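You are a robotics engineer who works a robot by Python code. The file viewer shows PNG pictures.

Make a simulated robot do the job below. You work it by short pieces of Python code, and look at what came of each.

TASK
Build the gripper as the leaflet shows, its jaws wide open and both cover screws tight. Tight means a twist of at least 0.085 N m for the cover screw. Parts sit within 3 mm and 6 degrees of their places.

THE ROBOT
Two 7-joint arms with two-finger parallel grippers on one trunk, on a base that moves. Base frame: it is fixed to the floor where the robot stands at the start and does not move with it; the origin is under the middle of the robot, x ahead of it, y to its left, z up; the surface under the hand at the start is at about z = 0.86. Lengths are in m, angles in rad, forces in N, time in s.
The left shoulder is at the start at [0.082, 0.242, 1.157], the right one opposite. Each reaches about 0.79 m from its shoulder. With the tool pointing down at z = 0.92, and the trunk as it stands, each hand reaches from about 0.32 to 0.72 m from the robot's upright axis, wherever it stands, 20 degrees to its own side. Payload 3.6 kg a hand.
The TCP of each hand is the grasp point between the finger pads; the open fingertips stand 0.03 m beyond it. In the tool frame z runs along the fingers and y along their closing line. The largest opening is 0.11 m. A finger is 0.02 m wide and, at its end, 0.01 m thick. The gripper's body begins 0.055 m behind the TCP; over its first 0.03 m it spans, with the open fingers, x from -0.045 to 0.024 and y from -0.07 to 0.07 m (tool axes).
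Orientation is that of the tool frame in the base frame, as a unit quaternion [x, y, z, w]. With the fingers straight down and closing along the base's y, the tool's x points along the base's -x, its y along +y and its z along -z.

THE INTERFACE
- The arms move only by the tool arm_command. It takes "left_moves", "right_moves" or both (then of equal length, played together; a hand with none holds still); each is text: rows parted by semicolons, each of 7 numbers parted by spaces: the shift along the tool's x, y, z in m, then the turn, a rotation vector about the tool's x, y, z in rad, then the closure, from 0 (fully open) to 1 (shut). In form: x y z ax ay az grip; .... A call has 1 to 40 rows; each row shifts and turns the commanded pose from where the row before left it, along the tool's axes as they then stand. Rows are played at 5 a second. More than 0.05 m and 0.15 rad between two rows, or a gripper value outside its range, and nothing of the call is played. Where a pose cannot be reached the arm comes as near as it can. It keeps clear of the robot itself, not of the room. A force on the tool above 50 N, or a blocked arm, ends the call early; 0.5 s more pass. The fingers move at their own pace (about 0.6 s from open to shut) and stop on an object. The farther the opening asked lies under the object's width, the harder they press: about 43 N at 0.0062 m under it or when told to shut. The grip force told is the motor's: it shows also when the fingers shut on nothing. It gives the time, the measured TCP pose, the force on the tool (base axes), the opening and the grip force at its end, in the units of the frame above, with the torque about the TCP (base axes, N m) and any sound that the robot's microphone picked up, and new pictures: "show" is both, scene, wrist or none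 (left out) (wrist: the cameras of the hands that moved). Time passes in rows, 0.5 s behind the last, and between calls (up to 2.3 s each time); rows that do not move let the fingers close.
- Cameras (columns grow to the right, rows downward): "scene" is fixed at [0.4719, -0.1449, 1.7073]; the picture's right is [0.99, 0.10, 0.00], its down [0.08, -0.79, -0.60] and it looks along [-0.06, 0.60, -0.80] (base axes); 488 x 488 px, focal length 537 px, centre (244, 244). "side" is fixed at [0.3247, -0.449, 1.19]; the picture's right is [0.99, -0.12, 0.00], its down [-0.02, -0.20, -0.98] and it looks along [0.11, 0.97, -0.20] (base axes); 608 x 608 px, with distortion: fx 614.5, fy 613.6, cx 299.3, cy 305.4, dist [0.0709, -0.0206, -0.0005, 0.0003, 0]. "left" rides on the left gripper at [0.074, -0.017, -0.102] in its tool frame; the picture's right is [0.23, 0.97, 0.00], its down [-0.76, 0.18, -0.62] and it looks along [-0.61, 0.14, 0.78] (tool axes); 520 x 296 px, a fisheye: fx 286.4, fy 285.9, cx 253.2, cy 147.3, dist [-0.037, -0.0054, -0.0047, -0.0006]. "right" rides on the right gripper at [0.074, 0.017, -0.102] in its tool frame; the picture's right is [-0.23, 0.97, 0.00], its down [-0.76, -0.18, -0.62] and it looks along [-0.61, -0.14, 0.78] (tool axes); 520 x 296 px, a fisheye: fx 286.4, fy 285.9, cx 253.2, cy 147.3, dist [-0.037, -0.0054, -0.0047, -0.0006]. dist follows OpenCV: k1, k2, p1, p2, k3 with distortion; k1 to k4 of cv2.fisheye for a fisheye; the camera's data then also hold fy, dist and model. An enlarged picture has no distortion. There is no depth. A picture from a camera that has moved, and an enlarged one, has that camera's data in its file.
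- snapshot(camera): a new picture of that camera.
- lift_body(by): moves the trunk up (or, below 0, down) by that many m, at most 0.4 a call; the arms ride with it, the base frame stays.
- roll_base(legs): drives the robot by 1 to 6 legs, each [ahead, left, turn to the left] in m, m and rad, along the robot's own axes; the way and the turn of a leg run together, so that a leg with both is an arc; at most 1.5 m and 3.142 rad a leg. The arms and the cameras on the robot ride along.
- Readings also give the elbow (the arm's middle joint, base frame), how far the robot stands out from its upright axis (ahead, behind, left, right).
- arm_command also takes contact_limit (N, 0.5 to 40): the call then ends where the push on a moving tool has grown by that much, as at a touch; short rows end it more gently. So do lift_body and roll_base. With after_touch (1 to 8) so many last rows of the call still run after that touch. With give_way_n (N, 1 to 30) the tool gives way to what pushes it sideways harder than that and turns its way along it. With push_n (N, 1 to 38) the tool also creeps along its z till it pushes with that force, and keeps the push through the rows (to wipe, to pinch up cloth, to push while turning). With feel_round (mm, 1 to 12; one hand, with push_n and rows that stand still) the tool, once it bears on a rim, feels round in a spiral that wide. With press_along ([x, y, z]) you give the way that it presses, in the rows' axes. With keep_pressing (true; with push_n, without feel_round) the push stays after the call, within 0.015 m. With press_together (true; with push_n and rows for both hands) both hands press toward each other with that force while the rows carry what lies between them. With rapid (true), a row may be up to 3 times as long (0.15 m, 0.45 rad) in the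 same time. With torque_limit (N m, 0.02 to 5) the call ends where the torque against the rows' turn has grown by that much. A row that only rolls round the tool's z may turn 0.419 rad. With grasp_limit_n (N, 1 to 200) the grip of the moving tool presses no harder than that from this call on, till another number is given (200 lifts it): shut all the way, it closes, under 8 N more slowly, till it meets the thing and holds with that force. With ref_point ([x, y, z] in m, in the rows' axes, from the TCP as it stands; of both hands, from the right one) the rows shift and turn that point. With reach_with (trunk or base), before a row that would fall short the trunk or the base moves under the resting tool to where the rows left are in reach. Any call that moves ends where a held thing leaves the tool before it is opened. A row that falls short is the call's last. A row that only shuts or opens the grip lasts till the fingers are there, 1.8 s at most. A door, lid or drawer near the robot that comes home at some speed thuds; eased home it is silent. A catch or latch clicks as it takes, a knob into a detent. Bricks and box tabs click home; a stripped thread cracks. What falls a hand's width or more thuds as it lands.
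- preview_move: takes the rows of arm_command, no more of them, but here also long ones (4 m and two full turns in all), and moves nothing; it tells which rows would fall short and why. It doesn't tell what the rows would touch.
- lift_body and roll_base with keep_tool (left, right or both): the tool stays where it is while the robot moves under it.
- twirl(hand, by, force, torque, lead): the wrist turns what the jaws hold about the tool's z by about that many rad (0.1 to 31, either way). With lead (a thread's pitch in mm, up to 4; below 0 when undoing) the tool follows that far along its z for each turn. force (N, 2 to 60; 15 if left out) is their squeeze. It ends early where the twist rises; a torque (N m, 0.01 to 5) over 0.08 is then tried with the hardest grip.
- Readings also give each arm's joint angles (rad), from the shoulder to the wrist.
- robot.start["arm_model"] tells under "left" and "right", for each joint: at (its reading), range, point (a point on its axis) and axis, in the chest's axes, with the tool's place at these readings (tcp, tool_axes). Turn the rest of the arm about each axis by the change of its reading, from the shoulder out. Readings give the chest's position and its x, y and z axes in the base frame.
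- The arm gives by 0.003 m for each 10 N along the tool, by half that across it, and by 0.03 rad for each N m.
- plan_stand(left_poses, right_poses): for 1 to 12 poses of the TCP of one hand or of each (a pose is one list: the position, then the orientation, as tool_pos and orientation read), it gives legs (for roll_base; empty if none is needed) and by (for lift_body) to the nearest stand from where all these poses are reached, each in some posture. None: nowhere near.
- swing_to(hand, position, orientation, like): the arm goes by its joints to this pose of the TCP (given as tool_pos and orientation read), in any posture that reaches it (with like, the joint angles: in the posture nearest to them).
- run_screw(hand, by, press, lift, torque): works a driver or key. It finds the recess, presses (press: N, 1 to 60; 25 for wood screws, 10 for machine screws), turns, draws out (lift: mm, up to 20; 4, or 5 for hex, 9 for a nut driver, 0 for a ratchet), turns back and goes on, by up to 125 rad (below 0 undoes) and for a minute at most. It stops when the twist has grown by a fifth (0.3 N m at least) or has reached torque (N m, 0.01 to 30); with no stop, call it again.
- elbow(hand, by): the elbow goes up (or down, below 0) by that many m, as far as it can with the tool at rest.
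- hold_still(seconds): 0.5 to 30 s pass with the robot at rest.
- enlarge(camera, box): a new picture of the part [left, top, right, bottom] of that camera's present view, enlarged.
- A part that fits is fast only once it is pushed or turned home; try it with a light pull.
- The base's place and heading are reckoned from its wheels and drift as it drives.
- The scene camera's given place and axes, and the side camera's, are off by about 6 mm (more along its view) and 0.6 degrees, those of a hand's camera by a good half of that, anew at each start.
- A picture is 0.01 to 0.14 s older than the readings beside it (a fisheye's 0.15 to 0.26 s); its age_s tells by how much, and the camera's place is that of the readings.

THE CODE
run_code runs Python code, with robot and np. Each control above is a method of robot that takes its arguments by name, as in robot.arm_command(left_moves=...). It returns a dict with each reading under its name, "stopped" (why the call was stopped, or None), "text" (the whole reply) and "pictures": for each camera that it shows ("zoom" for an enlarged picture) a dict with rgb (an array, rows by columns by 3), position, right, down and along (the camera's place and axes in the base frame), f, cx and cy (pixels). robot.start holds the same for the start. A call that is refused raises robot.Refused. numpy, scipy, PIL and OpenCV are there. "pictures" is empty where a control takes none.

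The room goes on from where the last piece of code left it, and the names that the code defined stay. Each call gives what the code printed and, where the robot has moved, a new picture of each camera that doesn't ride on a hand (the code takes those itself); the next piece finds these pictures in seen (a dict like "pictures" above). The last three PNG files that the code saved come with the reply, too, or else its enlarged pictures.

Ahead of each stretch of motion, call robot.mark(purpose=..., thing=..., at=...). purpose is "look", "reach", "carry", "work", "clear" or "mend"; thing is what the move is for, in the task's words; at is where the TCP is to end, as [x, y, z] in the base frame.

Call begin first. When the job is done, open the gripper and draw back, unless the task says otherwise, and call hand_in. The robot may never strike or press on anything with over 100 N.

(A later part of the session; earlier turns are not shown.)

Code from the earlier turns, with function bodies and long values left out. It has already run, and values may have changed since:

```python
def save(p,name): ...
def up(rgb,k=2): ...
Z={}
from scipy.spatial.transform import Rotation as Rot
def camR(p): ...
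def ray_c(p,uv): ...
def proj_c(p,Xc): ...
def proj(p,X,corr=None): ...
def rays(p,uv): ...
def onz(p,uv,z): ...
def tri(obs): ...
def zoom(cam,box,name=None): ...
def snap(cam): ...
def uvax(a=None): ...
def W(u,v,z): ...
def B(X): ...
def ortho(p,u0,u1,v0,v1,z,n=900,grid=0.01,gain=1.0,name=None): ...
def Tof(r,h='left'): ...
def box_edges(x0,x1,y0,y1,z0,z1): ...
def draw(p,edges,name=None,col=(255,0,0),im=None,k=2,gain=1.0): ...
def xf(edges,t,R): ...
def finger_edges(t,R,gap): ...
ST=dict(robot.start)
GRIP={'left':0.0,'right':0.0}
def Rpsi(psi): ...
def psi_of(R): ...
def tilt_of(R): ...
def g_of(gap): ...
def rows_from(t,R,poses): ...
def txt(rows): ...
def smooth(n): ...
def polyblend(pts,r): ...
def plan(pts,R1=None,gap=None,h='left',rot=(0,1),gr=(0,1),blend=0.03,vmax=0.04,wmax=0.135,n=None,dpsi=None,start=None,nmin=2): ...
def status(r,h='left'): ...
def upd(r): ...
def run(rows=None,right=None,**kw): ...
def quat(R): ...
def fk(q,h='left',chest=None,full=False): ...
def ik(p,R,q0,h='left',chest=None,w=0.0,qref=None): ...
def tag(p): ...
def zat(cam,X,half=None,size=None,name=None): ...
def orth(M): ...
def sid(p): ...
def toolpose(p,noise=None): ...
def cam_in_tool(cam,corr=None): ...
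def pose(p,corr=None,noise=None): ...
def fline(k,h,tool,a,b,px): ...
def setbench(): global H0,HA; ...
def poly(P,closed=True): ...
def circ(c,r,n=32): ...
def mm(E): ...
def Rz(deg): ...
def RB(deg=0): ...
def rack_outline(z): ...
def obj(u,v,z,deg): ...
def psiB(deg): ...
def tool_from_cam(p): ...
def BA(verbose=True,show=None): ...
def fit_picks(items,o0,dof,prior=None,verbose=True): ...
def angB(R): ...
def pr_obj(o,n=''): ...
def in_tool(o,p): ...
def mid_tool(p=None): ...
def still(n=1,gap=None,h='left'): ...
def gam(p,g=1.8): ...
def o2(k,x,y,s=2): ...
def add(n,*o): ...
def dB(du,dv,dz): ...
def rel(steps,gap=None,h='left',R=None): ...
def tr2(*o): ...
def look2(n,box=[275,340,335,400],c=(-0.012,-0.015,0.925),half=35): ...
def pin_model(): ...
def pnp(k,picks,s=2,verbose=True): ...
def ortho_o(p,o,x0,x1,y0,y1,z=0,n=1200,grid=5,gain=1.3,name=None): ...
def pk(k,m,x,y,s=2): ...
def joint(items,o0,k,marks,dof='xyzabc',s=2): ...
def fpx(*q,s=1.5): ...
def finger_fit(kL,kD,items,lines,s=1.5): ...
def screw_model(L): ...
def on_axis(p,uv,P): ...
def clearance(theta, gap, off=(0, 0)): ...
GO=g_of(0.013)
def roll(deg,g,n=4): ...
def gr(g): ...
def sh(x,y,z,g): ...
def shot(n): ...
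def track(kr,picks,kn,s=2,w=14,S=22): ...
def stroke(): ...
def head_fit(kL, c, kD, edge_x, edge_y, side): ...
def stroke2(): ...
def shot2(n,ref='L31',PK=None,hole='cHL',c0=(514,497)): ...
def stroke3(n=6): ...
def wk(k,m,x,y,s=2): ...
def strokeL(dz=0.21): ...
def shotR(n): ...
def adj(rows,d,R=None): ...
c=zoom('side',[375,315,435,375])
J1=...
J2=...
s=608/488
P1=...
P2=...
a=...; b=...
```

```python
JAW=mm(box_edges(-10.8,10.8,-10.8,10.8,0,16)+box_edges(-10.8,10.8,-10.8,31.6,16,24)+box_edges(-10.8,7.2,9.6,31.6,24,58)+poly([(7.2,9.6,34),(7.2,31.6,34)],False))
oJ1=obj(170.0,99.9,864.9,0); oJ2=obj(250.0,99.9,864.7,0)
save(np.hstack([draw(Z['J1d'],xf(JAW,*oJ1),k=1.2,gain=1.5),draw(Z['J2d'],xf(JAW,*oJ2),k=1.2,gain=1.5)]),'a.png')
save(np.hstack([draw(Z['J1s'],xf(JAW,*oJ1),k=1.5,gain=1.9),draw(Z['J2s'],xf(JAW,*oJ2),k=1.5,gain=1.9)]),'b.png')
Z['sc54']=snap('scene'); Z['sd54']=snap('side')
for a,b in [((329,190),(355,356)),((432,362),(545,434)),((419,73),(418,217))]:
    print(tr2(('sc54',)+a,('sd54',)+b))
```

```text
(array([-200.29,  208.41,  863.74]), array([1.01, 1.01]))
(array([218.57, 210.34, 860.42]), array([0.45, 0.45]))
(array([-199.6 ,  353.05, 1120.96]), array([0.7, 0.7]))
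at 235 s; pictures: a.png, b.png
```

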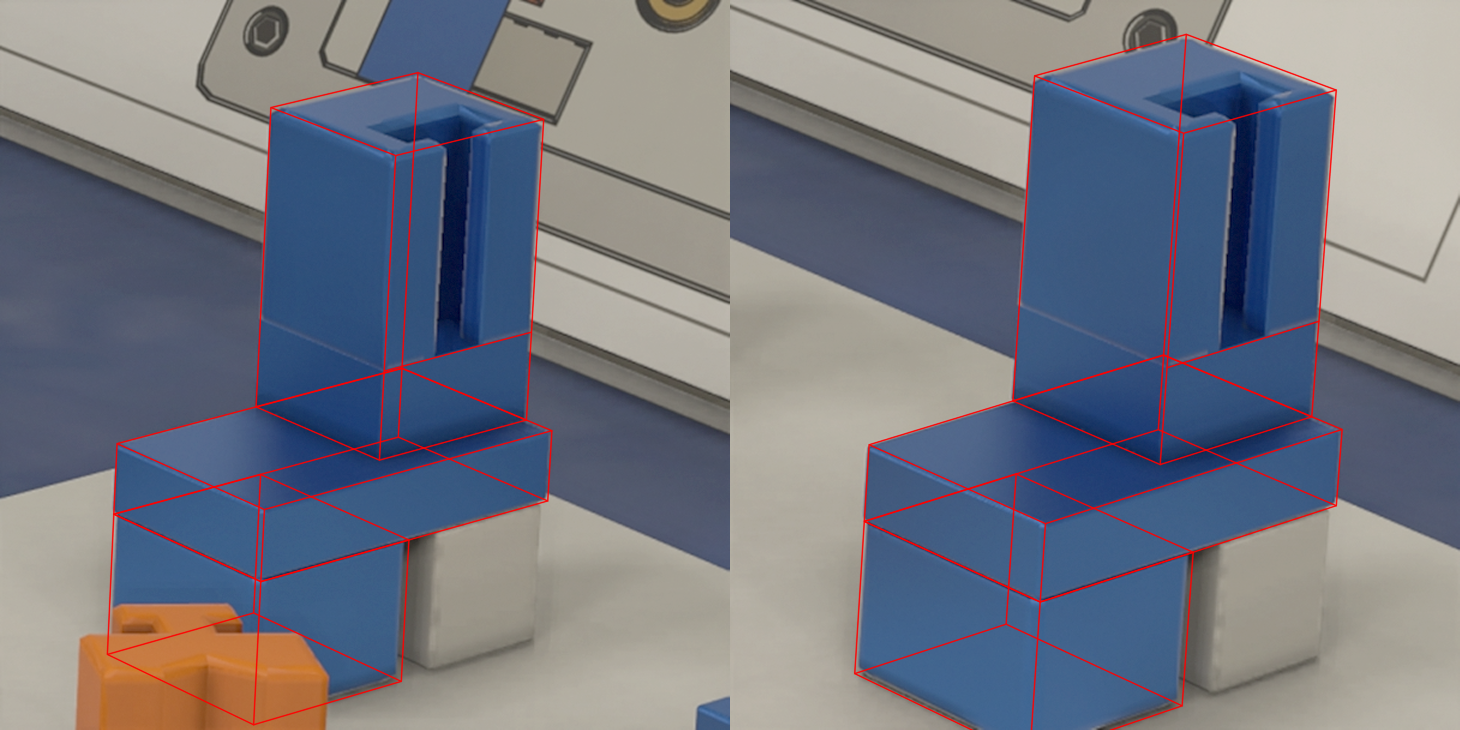

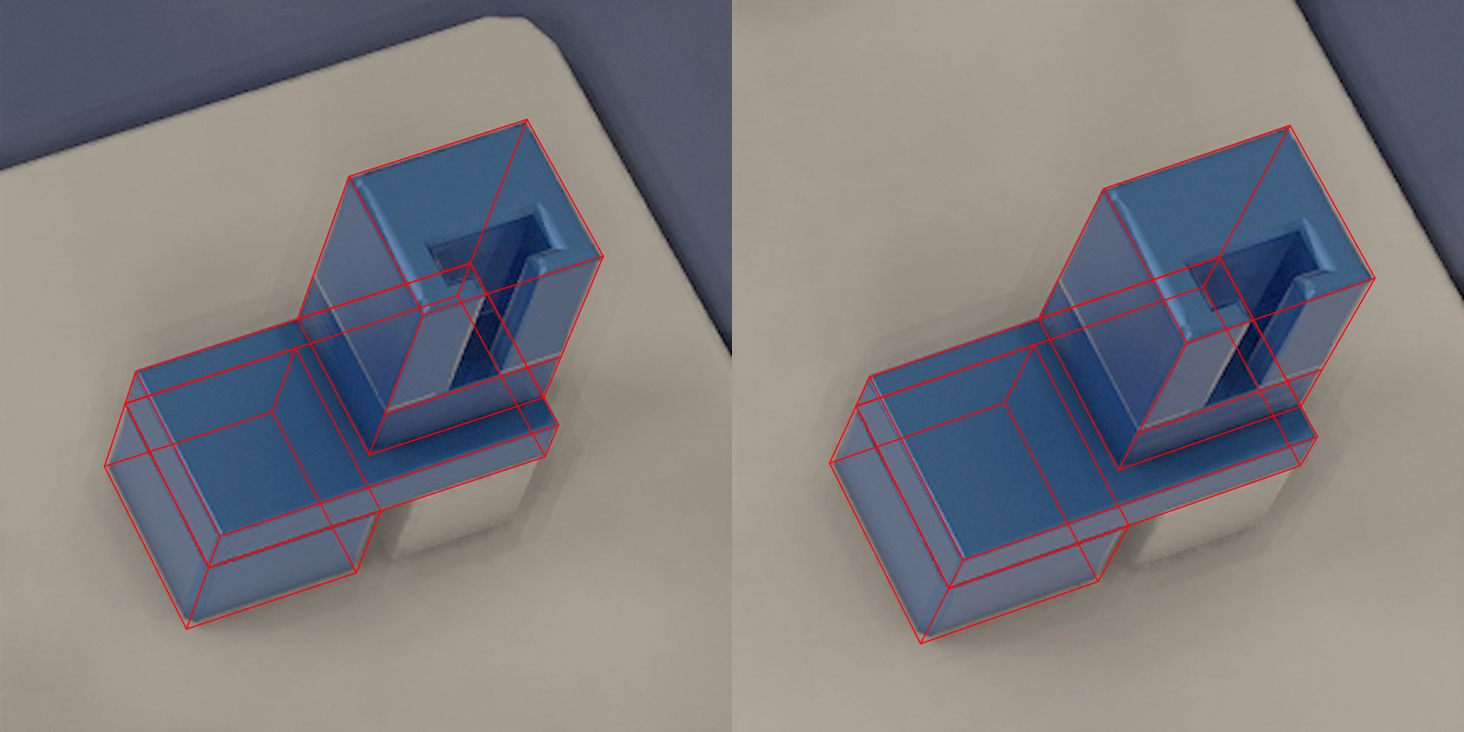

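```python
t0,R0=Tof(ST)
RA=Rpsi(psiB(180))
pG1=W(0.1682,0.1205,0.928)
tl=t0+[0,0,0.026]
GRIP['left']=GO
rows_reach=plan([tl+[0,0,0.012],W(0.1682,0.1205,0.985),pG1],RA,gap=0.038,start=(tl,R0),rot=(0,0.65),gr=(0.1,0.6),blend=0.025,vmax=0.035)
rows_clear=np.vstack([gr(GO),sh(0,0,-8,GO),sh(0,0,-18,GO)])
print(len(rows_reach))
def path_of(rows,T):
    t,R=T; out=[]
    for r_ in rows:
        t=t+R@r_[:3]; R=R@Rot.from_rotvec(r_[3:6]).as_matrix(); out.append(np.r_[B(t)*1e3,angB(R),110*(1-r_[6])])
    return np.array(out)
print(path_of(np.vstack([rows_clear,rows_reach]),(t0,R0)).round(1))
print(robot.preview_move(left_moves=txt(np.vstack([rows_clear,rows_reach])))['text'])
```

```text
10
[[ 27.9  -0.2 953.9 215.2  13. ]
 [ 27.9  -0.2 961.9 215.2  13. ]
 [ 28.   -0.3 979.9 215.2  13. ]
 [ 32.    3.1 988.2 211.5  13. ]
 [ 45.8  15.1 991.  206.   18. ]
 [ 65.3  31.9 990.1 199.3  23. ]
 [ 88.7  52.  988.9 192.4  28. ]
 [114.2  73.9 987.7 186.3  33. ]
 [139.7  95.8 986.4 181.6  38. ]
 [162.2 115.2 980.5 180.   38. ]
 [168.3 120.4 957.  180.   38. ]
 [168.3 120.4 938.3 180.   38. ]
 [168.3 120.4 928.  180.   38. ]]
every row is in reach
at 235 s; pictures: scene, side
```

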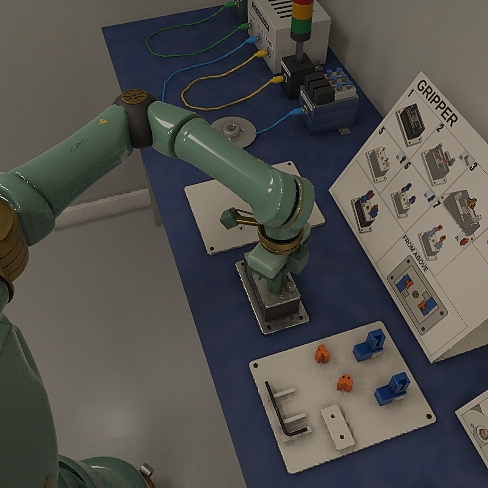

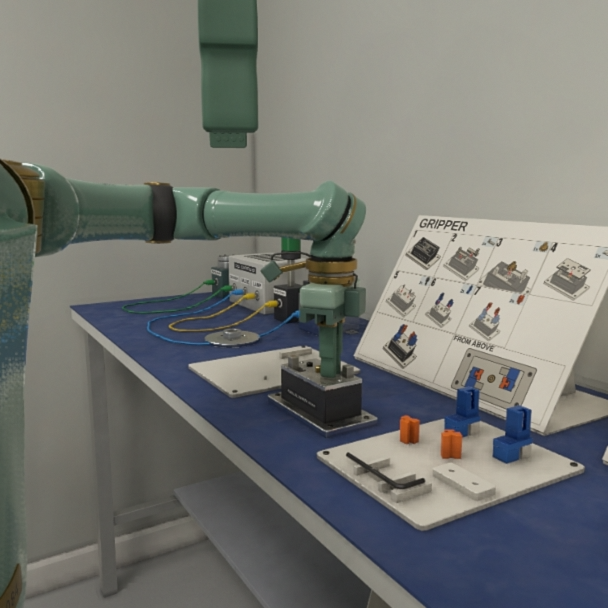

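```python
robot.mark(purpose='clear', thing='second cover screw', at=(t0+[0,0,0.026]).tolist())
r=run(rows_clear)
robot.mark(purpose='reach', thing='first jaw', at=pG1.tolist())
t1,R1=Tof(ST)
rows=plan([t1+[0,0,0.012],W(0.1682,0.1205,0.99),W(0.1682,0.1205,0.964)],RA,gap=0.038,rot=(0,0.7),gr=(0.1,0.7),blend=0.025,vmax=0.032)
print(path_of(rows,(t1,R1)).round(1))
r=run(np.vstack([rows,gr(rows[-1,6])]))
Z['L55']=tag(zoom('left',[170,0,370,170])); save(up(gam(Z['L55'],1.4),2),'a.png')
Z['D55']=zoom('side',[430,350,510,430]); save(up(gam(Z['D55'],1.4),1.5),'b.png')
Z['S55']=zoom('side',[290,345,365,400]); save(up(gam(Z['S55'],1.4),2),'c.png')
```

```text
t=236.1 stop: None | pos [0.4666 0.3633 0.9802] B [ 27.2291  -0.2385 980.2   ] psi 149.51 tilt [0.06 0.22] F [0.5, -0.1, 0.2] T [0.0, -0.01, -0.02] gap 0.0125 gf 0.0
  >> left joints allow a turn about the tool's z of: [4.363, -2.269]
[[ 30.3   2.4 987.8 211.8  13. ]
 [ 42.1  12.5 991.8 206.9  17.2]
 [ 59.2  27.1 991.7 200.8  21.3]
 [ 79.6  44.7 991.4 194.4  25.5]
 [101.9  63.7 991.  188.3  29.7]
 [124.2  82.8 990.7 183.4  33.8]
 [144.6 100.3 990.4 180.   38. ]
 [161.1 114.4 986.3 180.   38. ]
 [167.6 120.  973.  180.   38. ]
 [168.2 120.5 964.  180.   38. ]]
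t=238.4 stop: None | pos [0.6349 0.2824 0.9648] B [170.2509 119.8217 964.8   ] psi 114.24 tilt [ 0.03 -0.16] F [-0.1, -0.3, 0.7] T [-0.02, -0.01, -0.01] gap 0.0379 gf 0.0
  >> left joints allow a turn about the tool's z of: [3.142, -3.142]
at 238 s; pictures: scene, side, a.png, b.png, c.png
```

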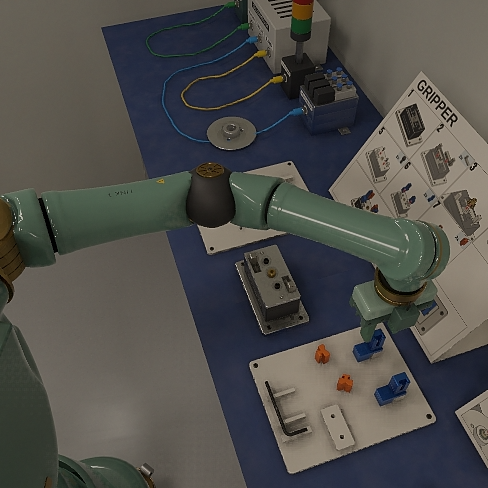

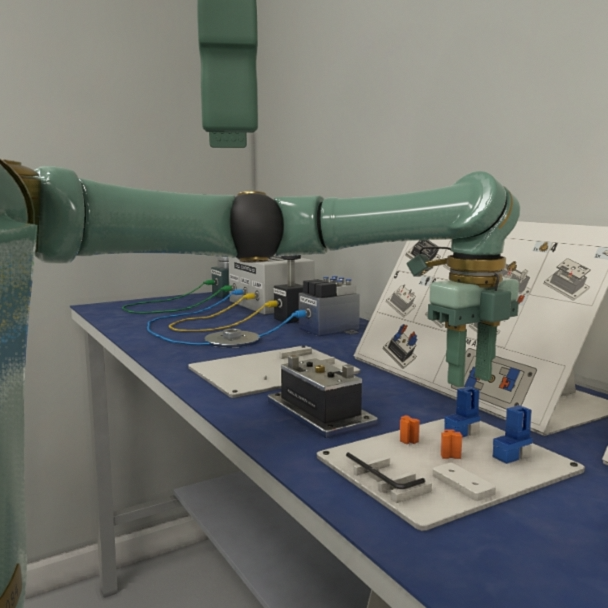

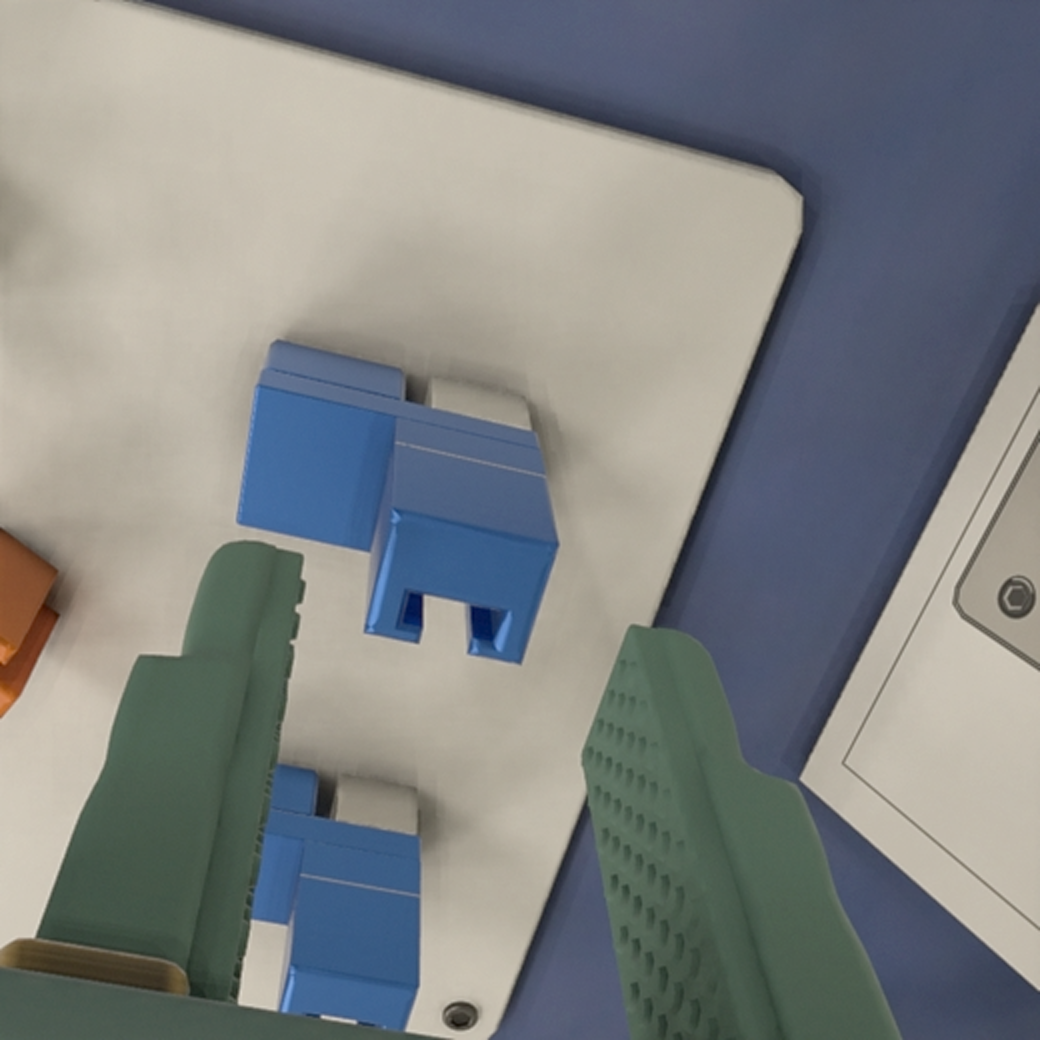

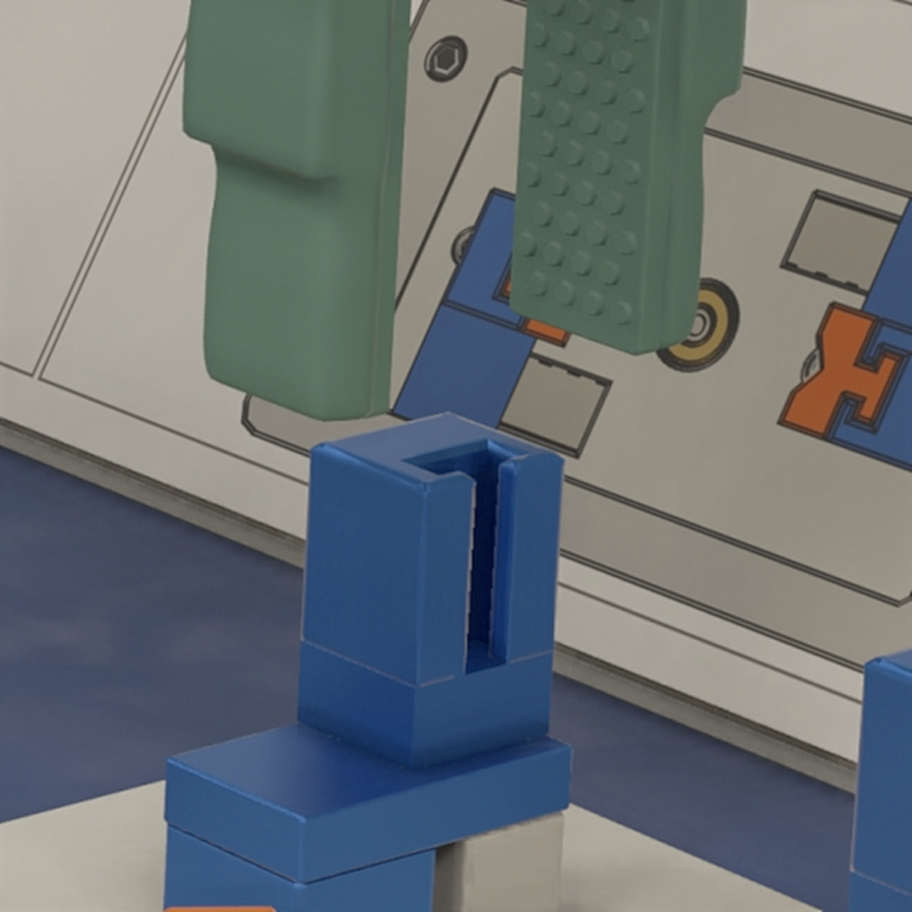

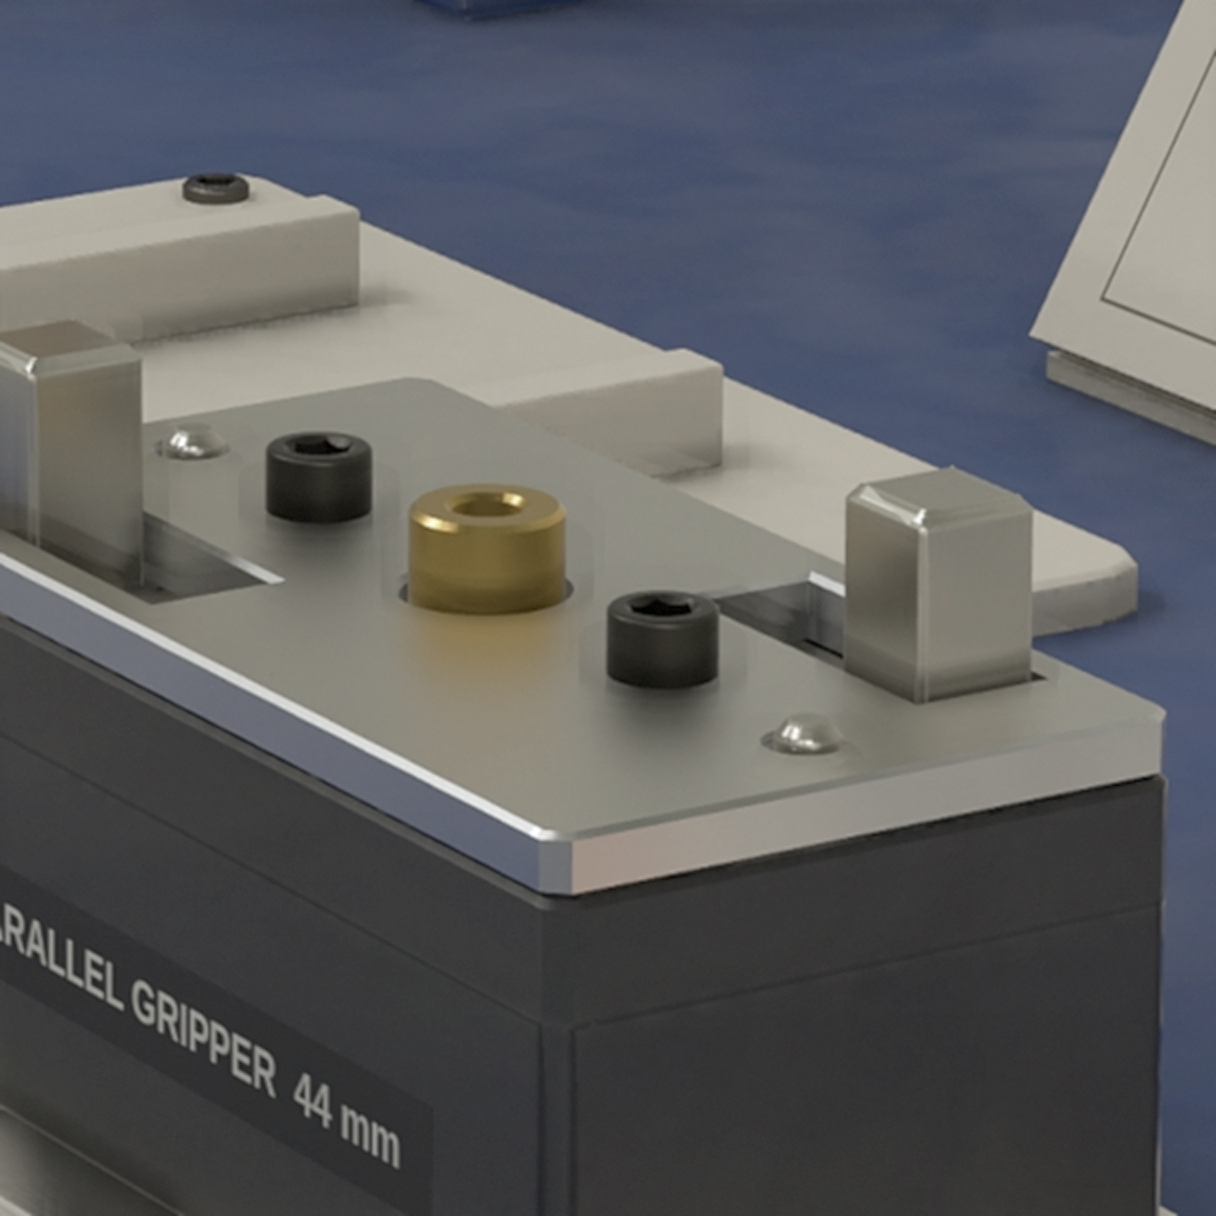

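```python
def jp(o,m): return o[0]+o[1]@(np.array(m,float)/1000)
pk55=[(jp(oJ1,(-10.8,-10.8,24)),257,386),(jp(oJ1,(10.8,-10.8,24)),236,524),(jp(oJ1,(-10.8,9.6,58)),392,510),(jp(oJ1,(-10.8,31.6,58)),559,544),(jp(oJ1,(7.2,31.6,58)),522,664),(jp(oJ1,(7.2,9.6,58)),364,633),(jp(oJ1,(-10.8,9.6,34)),395,443),(jp(oJ1,(-10.8,31.6,34)),545,476),(jp(oJ2,(-10.8,9.6,34)),301,875),(jp(oJ2,(-10.8,31.6,34)),420,896),(jp(oJ2,(-10.8,31.6,58)),419,985)]
T=pnp('L55',pk55); pr_obj(T,'tool')
save(draw(Z['D55'],finger_edges(*T,0.0379)+xf(JAW,*oJ1),k=1.5,gain=1.4),'a.png')
POST=mm(box_edges(-6,6,-6,6,-16.7,-1.3)+poly([(-4.7,-4.7,0),(4.7,-4.7,0),(4.7,4.7,0),(-4.7,4.7,0)]))
oPL=obj(-40,-20.6,938.3,0); oPR=obj(40,20.6,938.3,0)
Z['pLd']=zoom('side',[278,350,308,380]); Z['pRd']=zoom('side',[333,358,363,388]); Z['pLs']=zat('scene',oPL[0]-[0,0,.006],half=12); Z['pRs']=zat('scene',oPR[0]-[0,0,.006],half=12)
save(np.hstack([draw(Z['pLd'],xf(POST,*oPL),k=1.2,gain=1.4),draw(Z['pRd'],xf(POST,*oPR),k=1.2,gain=1.4)]),'b.png')
save(np.hstack([draw(Z['pLs'],xf(POST,*oPL),k=1.5,gain=1.8),draw(Z['pRs'],xf(POST,*oPR),k=1.5,gain=1.8)]),'c.png')
```

```text
pnp res [ 0.1 -0.7  0.4 -0.4 -0.2  0.1  0.5  1.5 -0.2  1.8 -0.3  1.2 -0.3 -1.   0.1 -0.4 -0.6 -1.4 -0.1 -1.4  0.5  0.5] true-TCP [-0.01 -0.41  2.1 ] [ 0.12  0.02 -0.04]
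tool B [170.62 119.64 966.9 ] ang 179.89 tilt [ 0.04 -0.  ]
at 238 s; pictures: a.png, b.png, c.png
```

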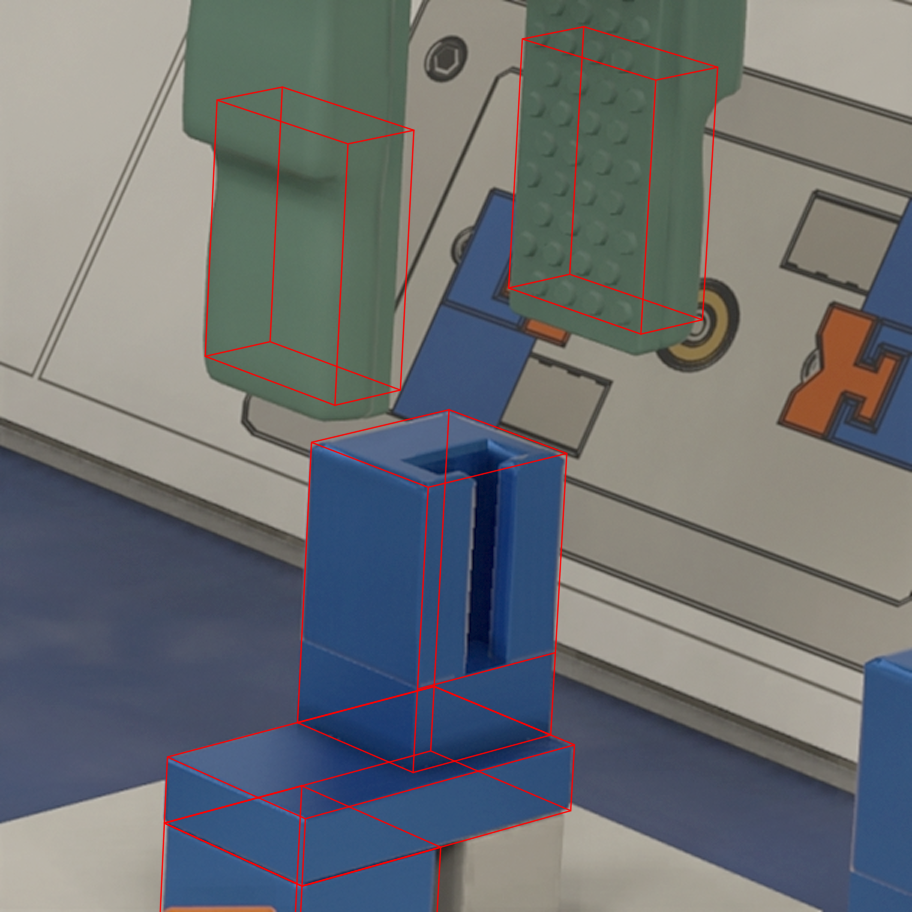

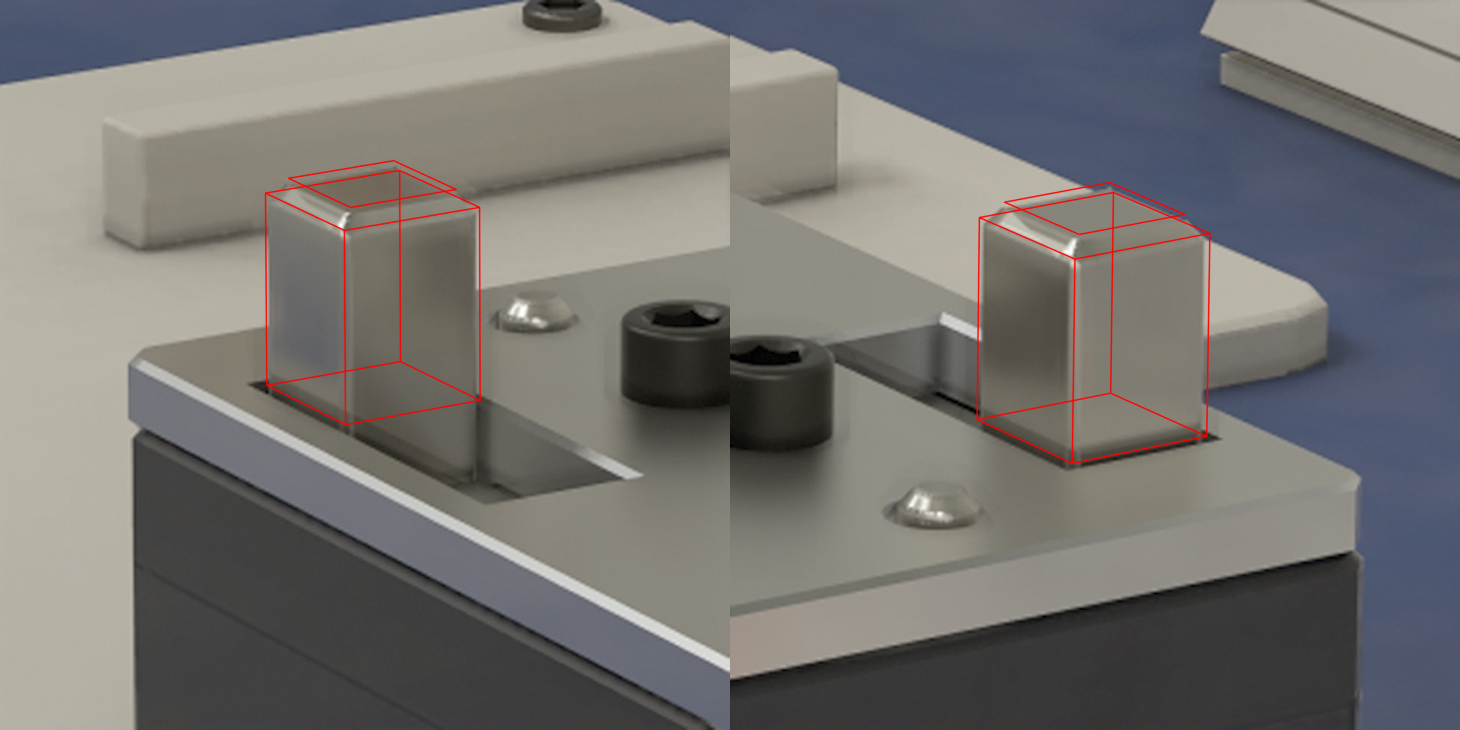

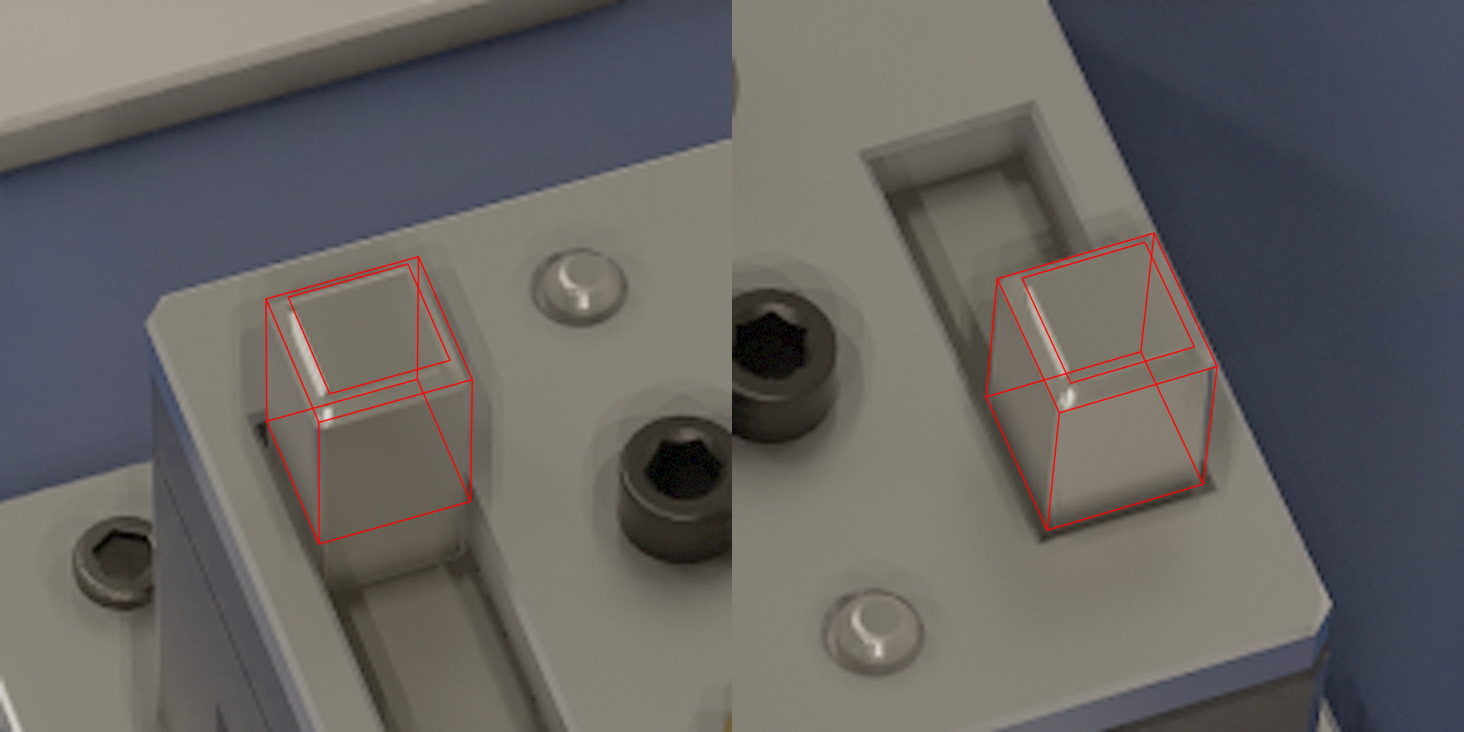

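```python
rows=rel([(-1.5,0.8,-8),(-1.0,0.4,-14),(0,0,-10),(0,0,-4.8),(0,0,0,0,0.014),(0,0,0)])
r=run(rows)
Z['L56']=tag(zoom('left',[170,0,370,170])); save(up(gam(Z['L56'],1.4),2),'a.png')
Z['D56']=zoom('side',[430,365,510,445]); save(draw(Z['D56'],xf(JAW,*oJ1),k=1.5,gain=1.4),'b.png')
```

```text
t=240.6 stop: None | pos [0.6341 0.2865 0.9284] B [166.1852 120.7808 928.4   ] psi 114.24 tilt [ 0.03 -0.16] F [-1.4, 0.5, 1.8] T [0.01, -0.01, -0.03] gap 0.0213 gf 42.5
  >> left joints allow a turn about the tool's z of: [2.967, -3.316]
at 241 s; pictures: scene, side, a.png, b.png
```

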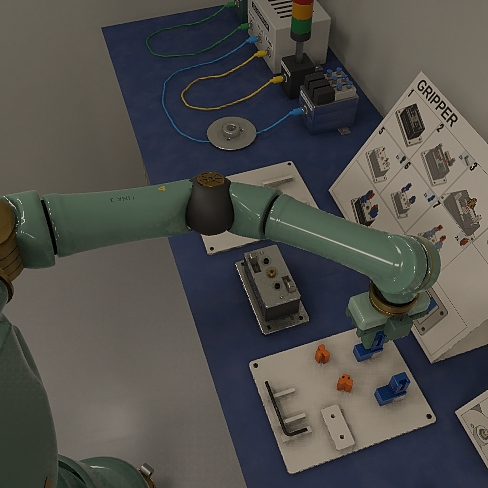

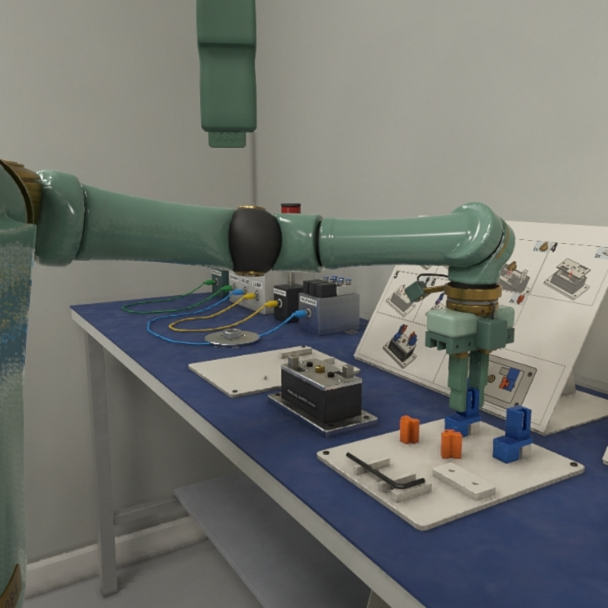

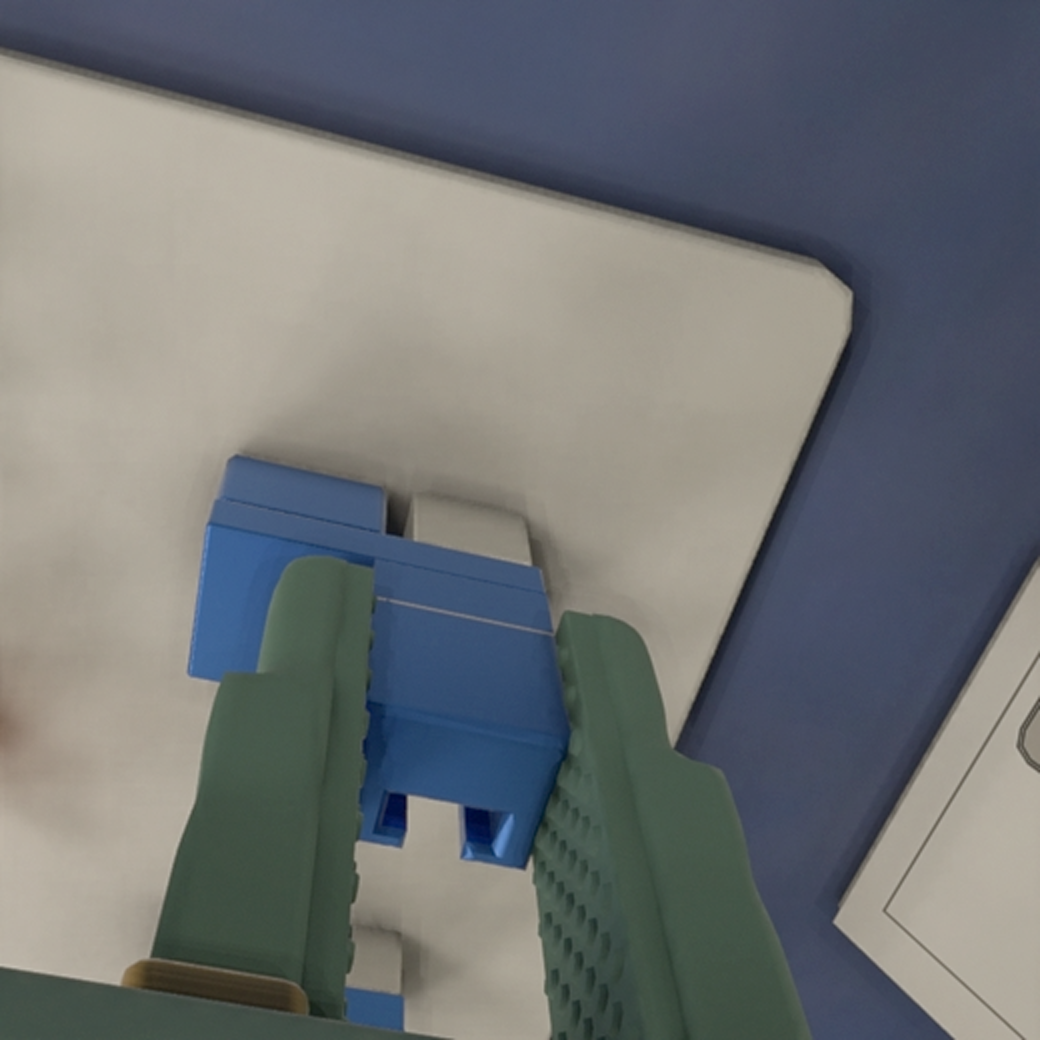

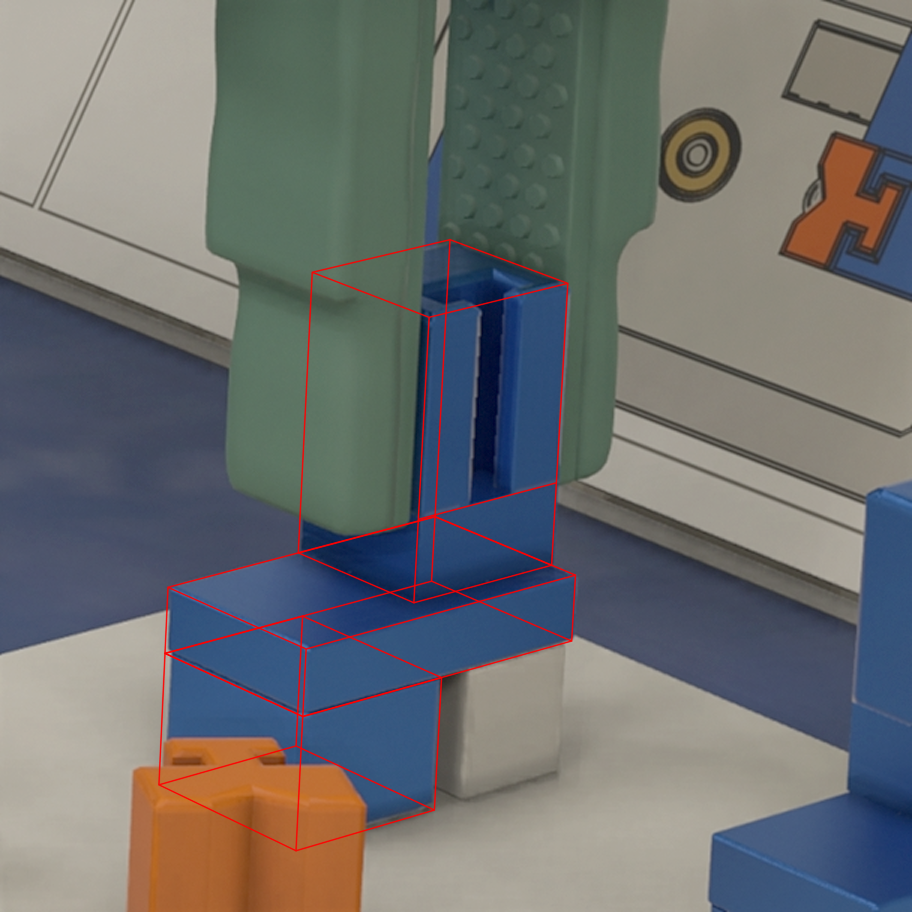

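```python
oJ1g=obj(170.0,100.2,864.9,0)
pk56=[(jp(oJ1g,(-10.8,-10.8,24)),207,523),(jp(oJ1g,(10.8,-10.8,24)),186,675),(jp(oJ1g,(7.2,31.6,58)),527,870),(jp(oJ1g,(-10.8,31.6,34)),554,634),(jp(oJ1g,(-10.8,-10.8,16)),215,497),(jp(oJ1g,(-10.8,10.8,16)),386,533),(jp(oJ1g,(-10.8,31.6,16)),542,567)]
T=pnp('L56',pk56); pr_obj(T,'tool')
t0,R0=Tof(ST)
tg=(T[0]+t0)/2
off=oJ1g[0]-tg; print('jaw origin from TCP (bench)',RB().T@off*1e3)
hov=W(-0.0398,-0.0206,0.943)-off
robot.mark(purpose='carry', thing='first jaw', at=(W(-0.0398,-0.0206,0.9222)-off).tolist())
rows=plan([t0+[0,0,0.055],t0+dB(-45,-26,95),hov+[0,0,0.024],hov],RA,blend=0.025,vmax=0.035)
print(path_of(rows,(t0,R0)).round(1))
r=run(np.vstack([rows,gr(rows[-1,6])]))
Z['L57']=tag(zoom('left',[150,20,320,170])); save(up(gam(Z['L57'],1.4),2),'a.png')
Z['D57']=zoom('side',[272,310,342,380]); save(up(gam(Z['D57'],1.4),2),'b.png')
Z['S57']=zat('scene',W(-0.04,-0.015,0.95),half=22); save(up(gam(Z['S57'],1.8),2),'c.png')
```

```text
pnp res [ 0.5 -0.2  1.   0.2 -0.9  2.5 -0.4 -0.5  0.7 -0.4 -0.5 -0.2 -0.2 -0.4] true-TCP [ 0.71 -0.49 -2.24] [ 0.06 -0.02 -0.05]
tool B [166.93 121.22 926.16] ang 179.87 tilt [0.11 0.01]
jaw origin from TCP (bench) [  3.4435 -20.8018 -62.3782]
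[[ 166.2  120.8  937.1  179.9   14. ]
 [ 166.2  120.8  951.7  179.9   14. ]
 [ 164.8  120.   971.6  179.9   14. ]
 [ 154.6  114.1  992.9  179.9   14. ]
 [ 135.4  103.  1010.6  179.9   14. ]
 [ 110.8   88.8 1022.7  180.    14. ]
 [  82.8   72.7 1024.8  180.    14. ]
 [  54.7   56.6 1025.8  180.    14. ]
 [  27.8   41.1 1026.8  180.    14. ]
 [   3.2   26.9 1027.7  180.    14. ]
 [ -18.2   14.6 1028.5  180.    14. ]
 [ -35.1    4.9 1025.4  180.    14. ]
 [ -42.4    0.7 1014.   180.    14. ]
 [ -43.2    0.2 1005.4  180.    14. ]]
t=243.8 stop: None | pos [0.4374 0.4281 1.0048] B [ -43.846    -0.1668 1004.8   ] psi 114.24 tilt [ 0.03 -0.16] F [0.3, 1.0, -0.8] T [0.0, -0.02, 0.0] gap 0.0212 gf 42.8
  >> left joints allow a turn about the tool's z of: [3.142, -2.967]
at 244 s; pictures: scene, side, a.png, b.png, c.png
```

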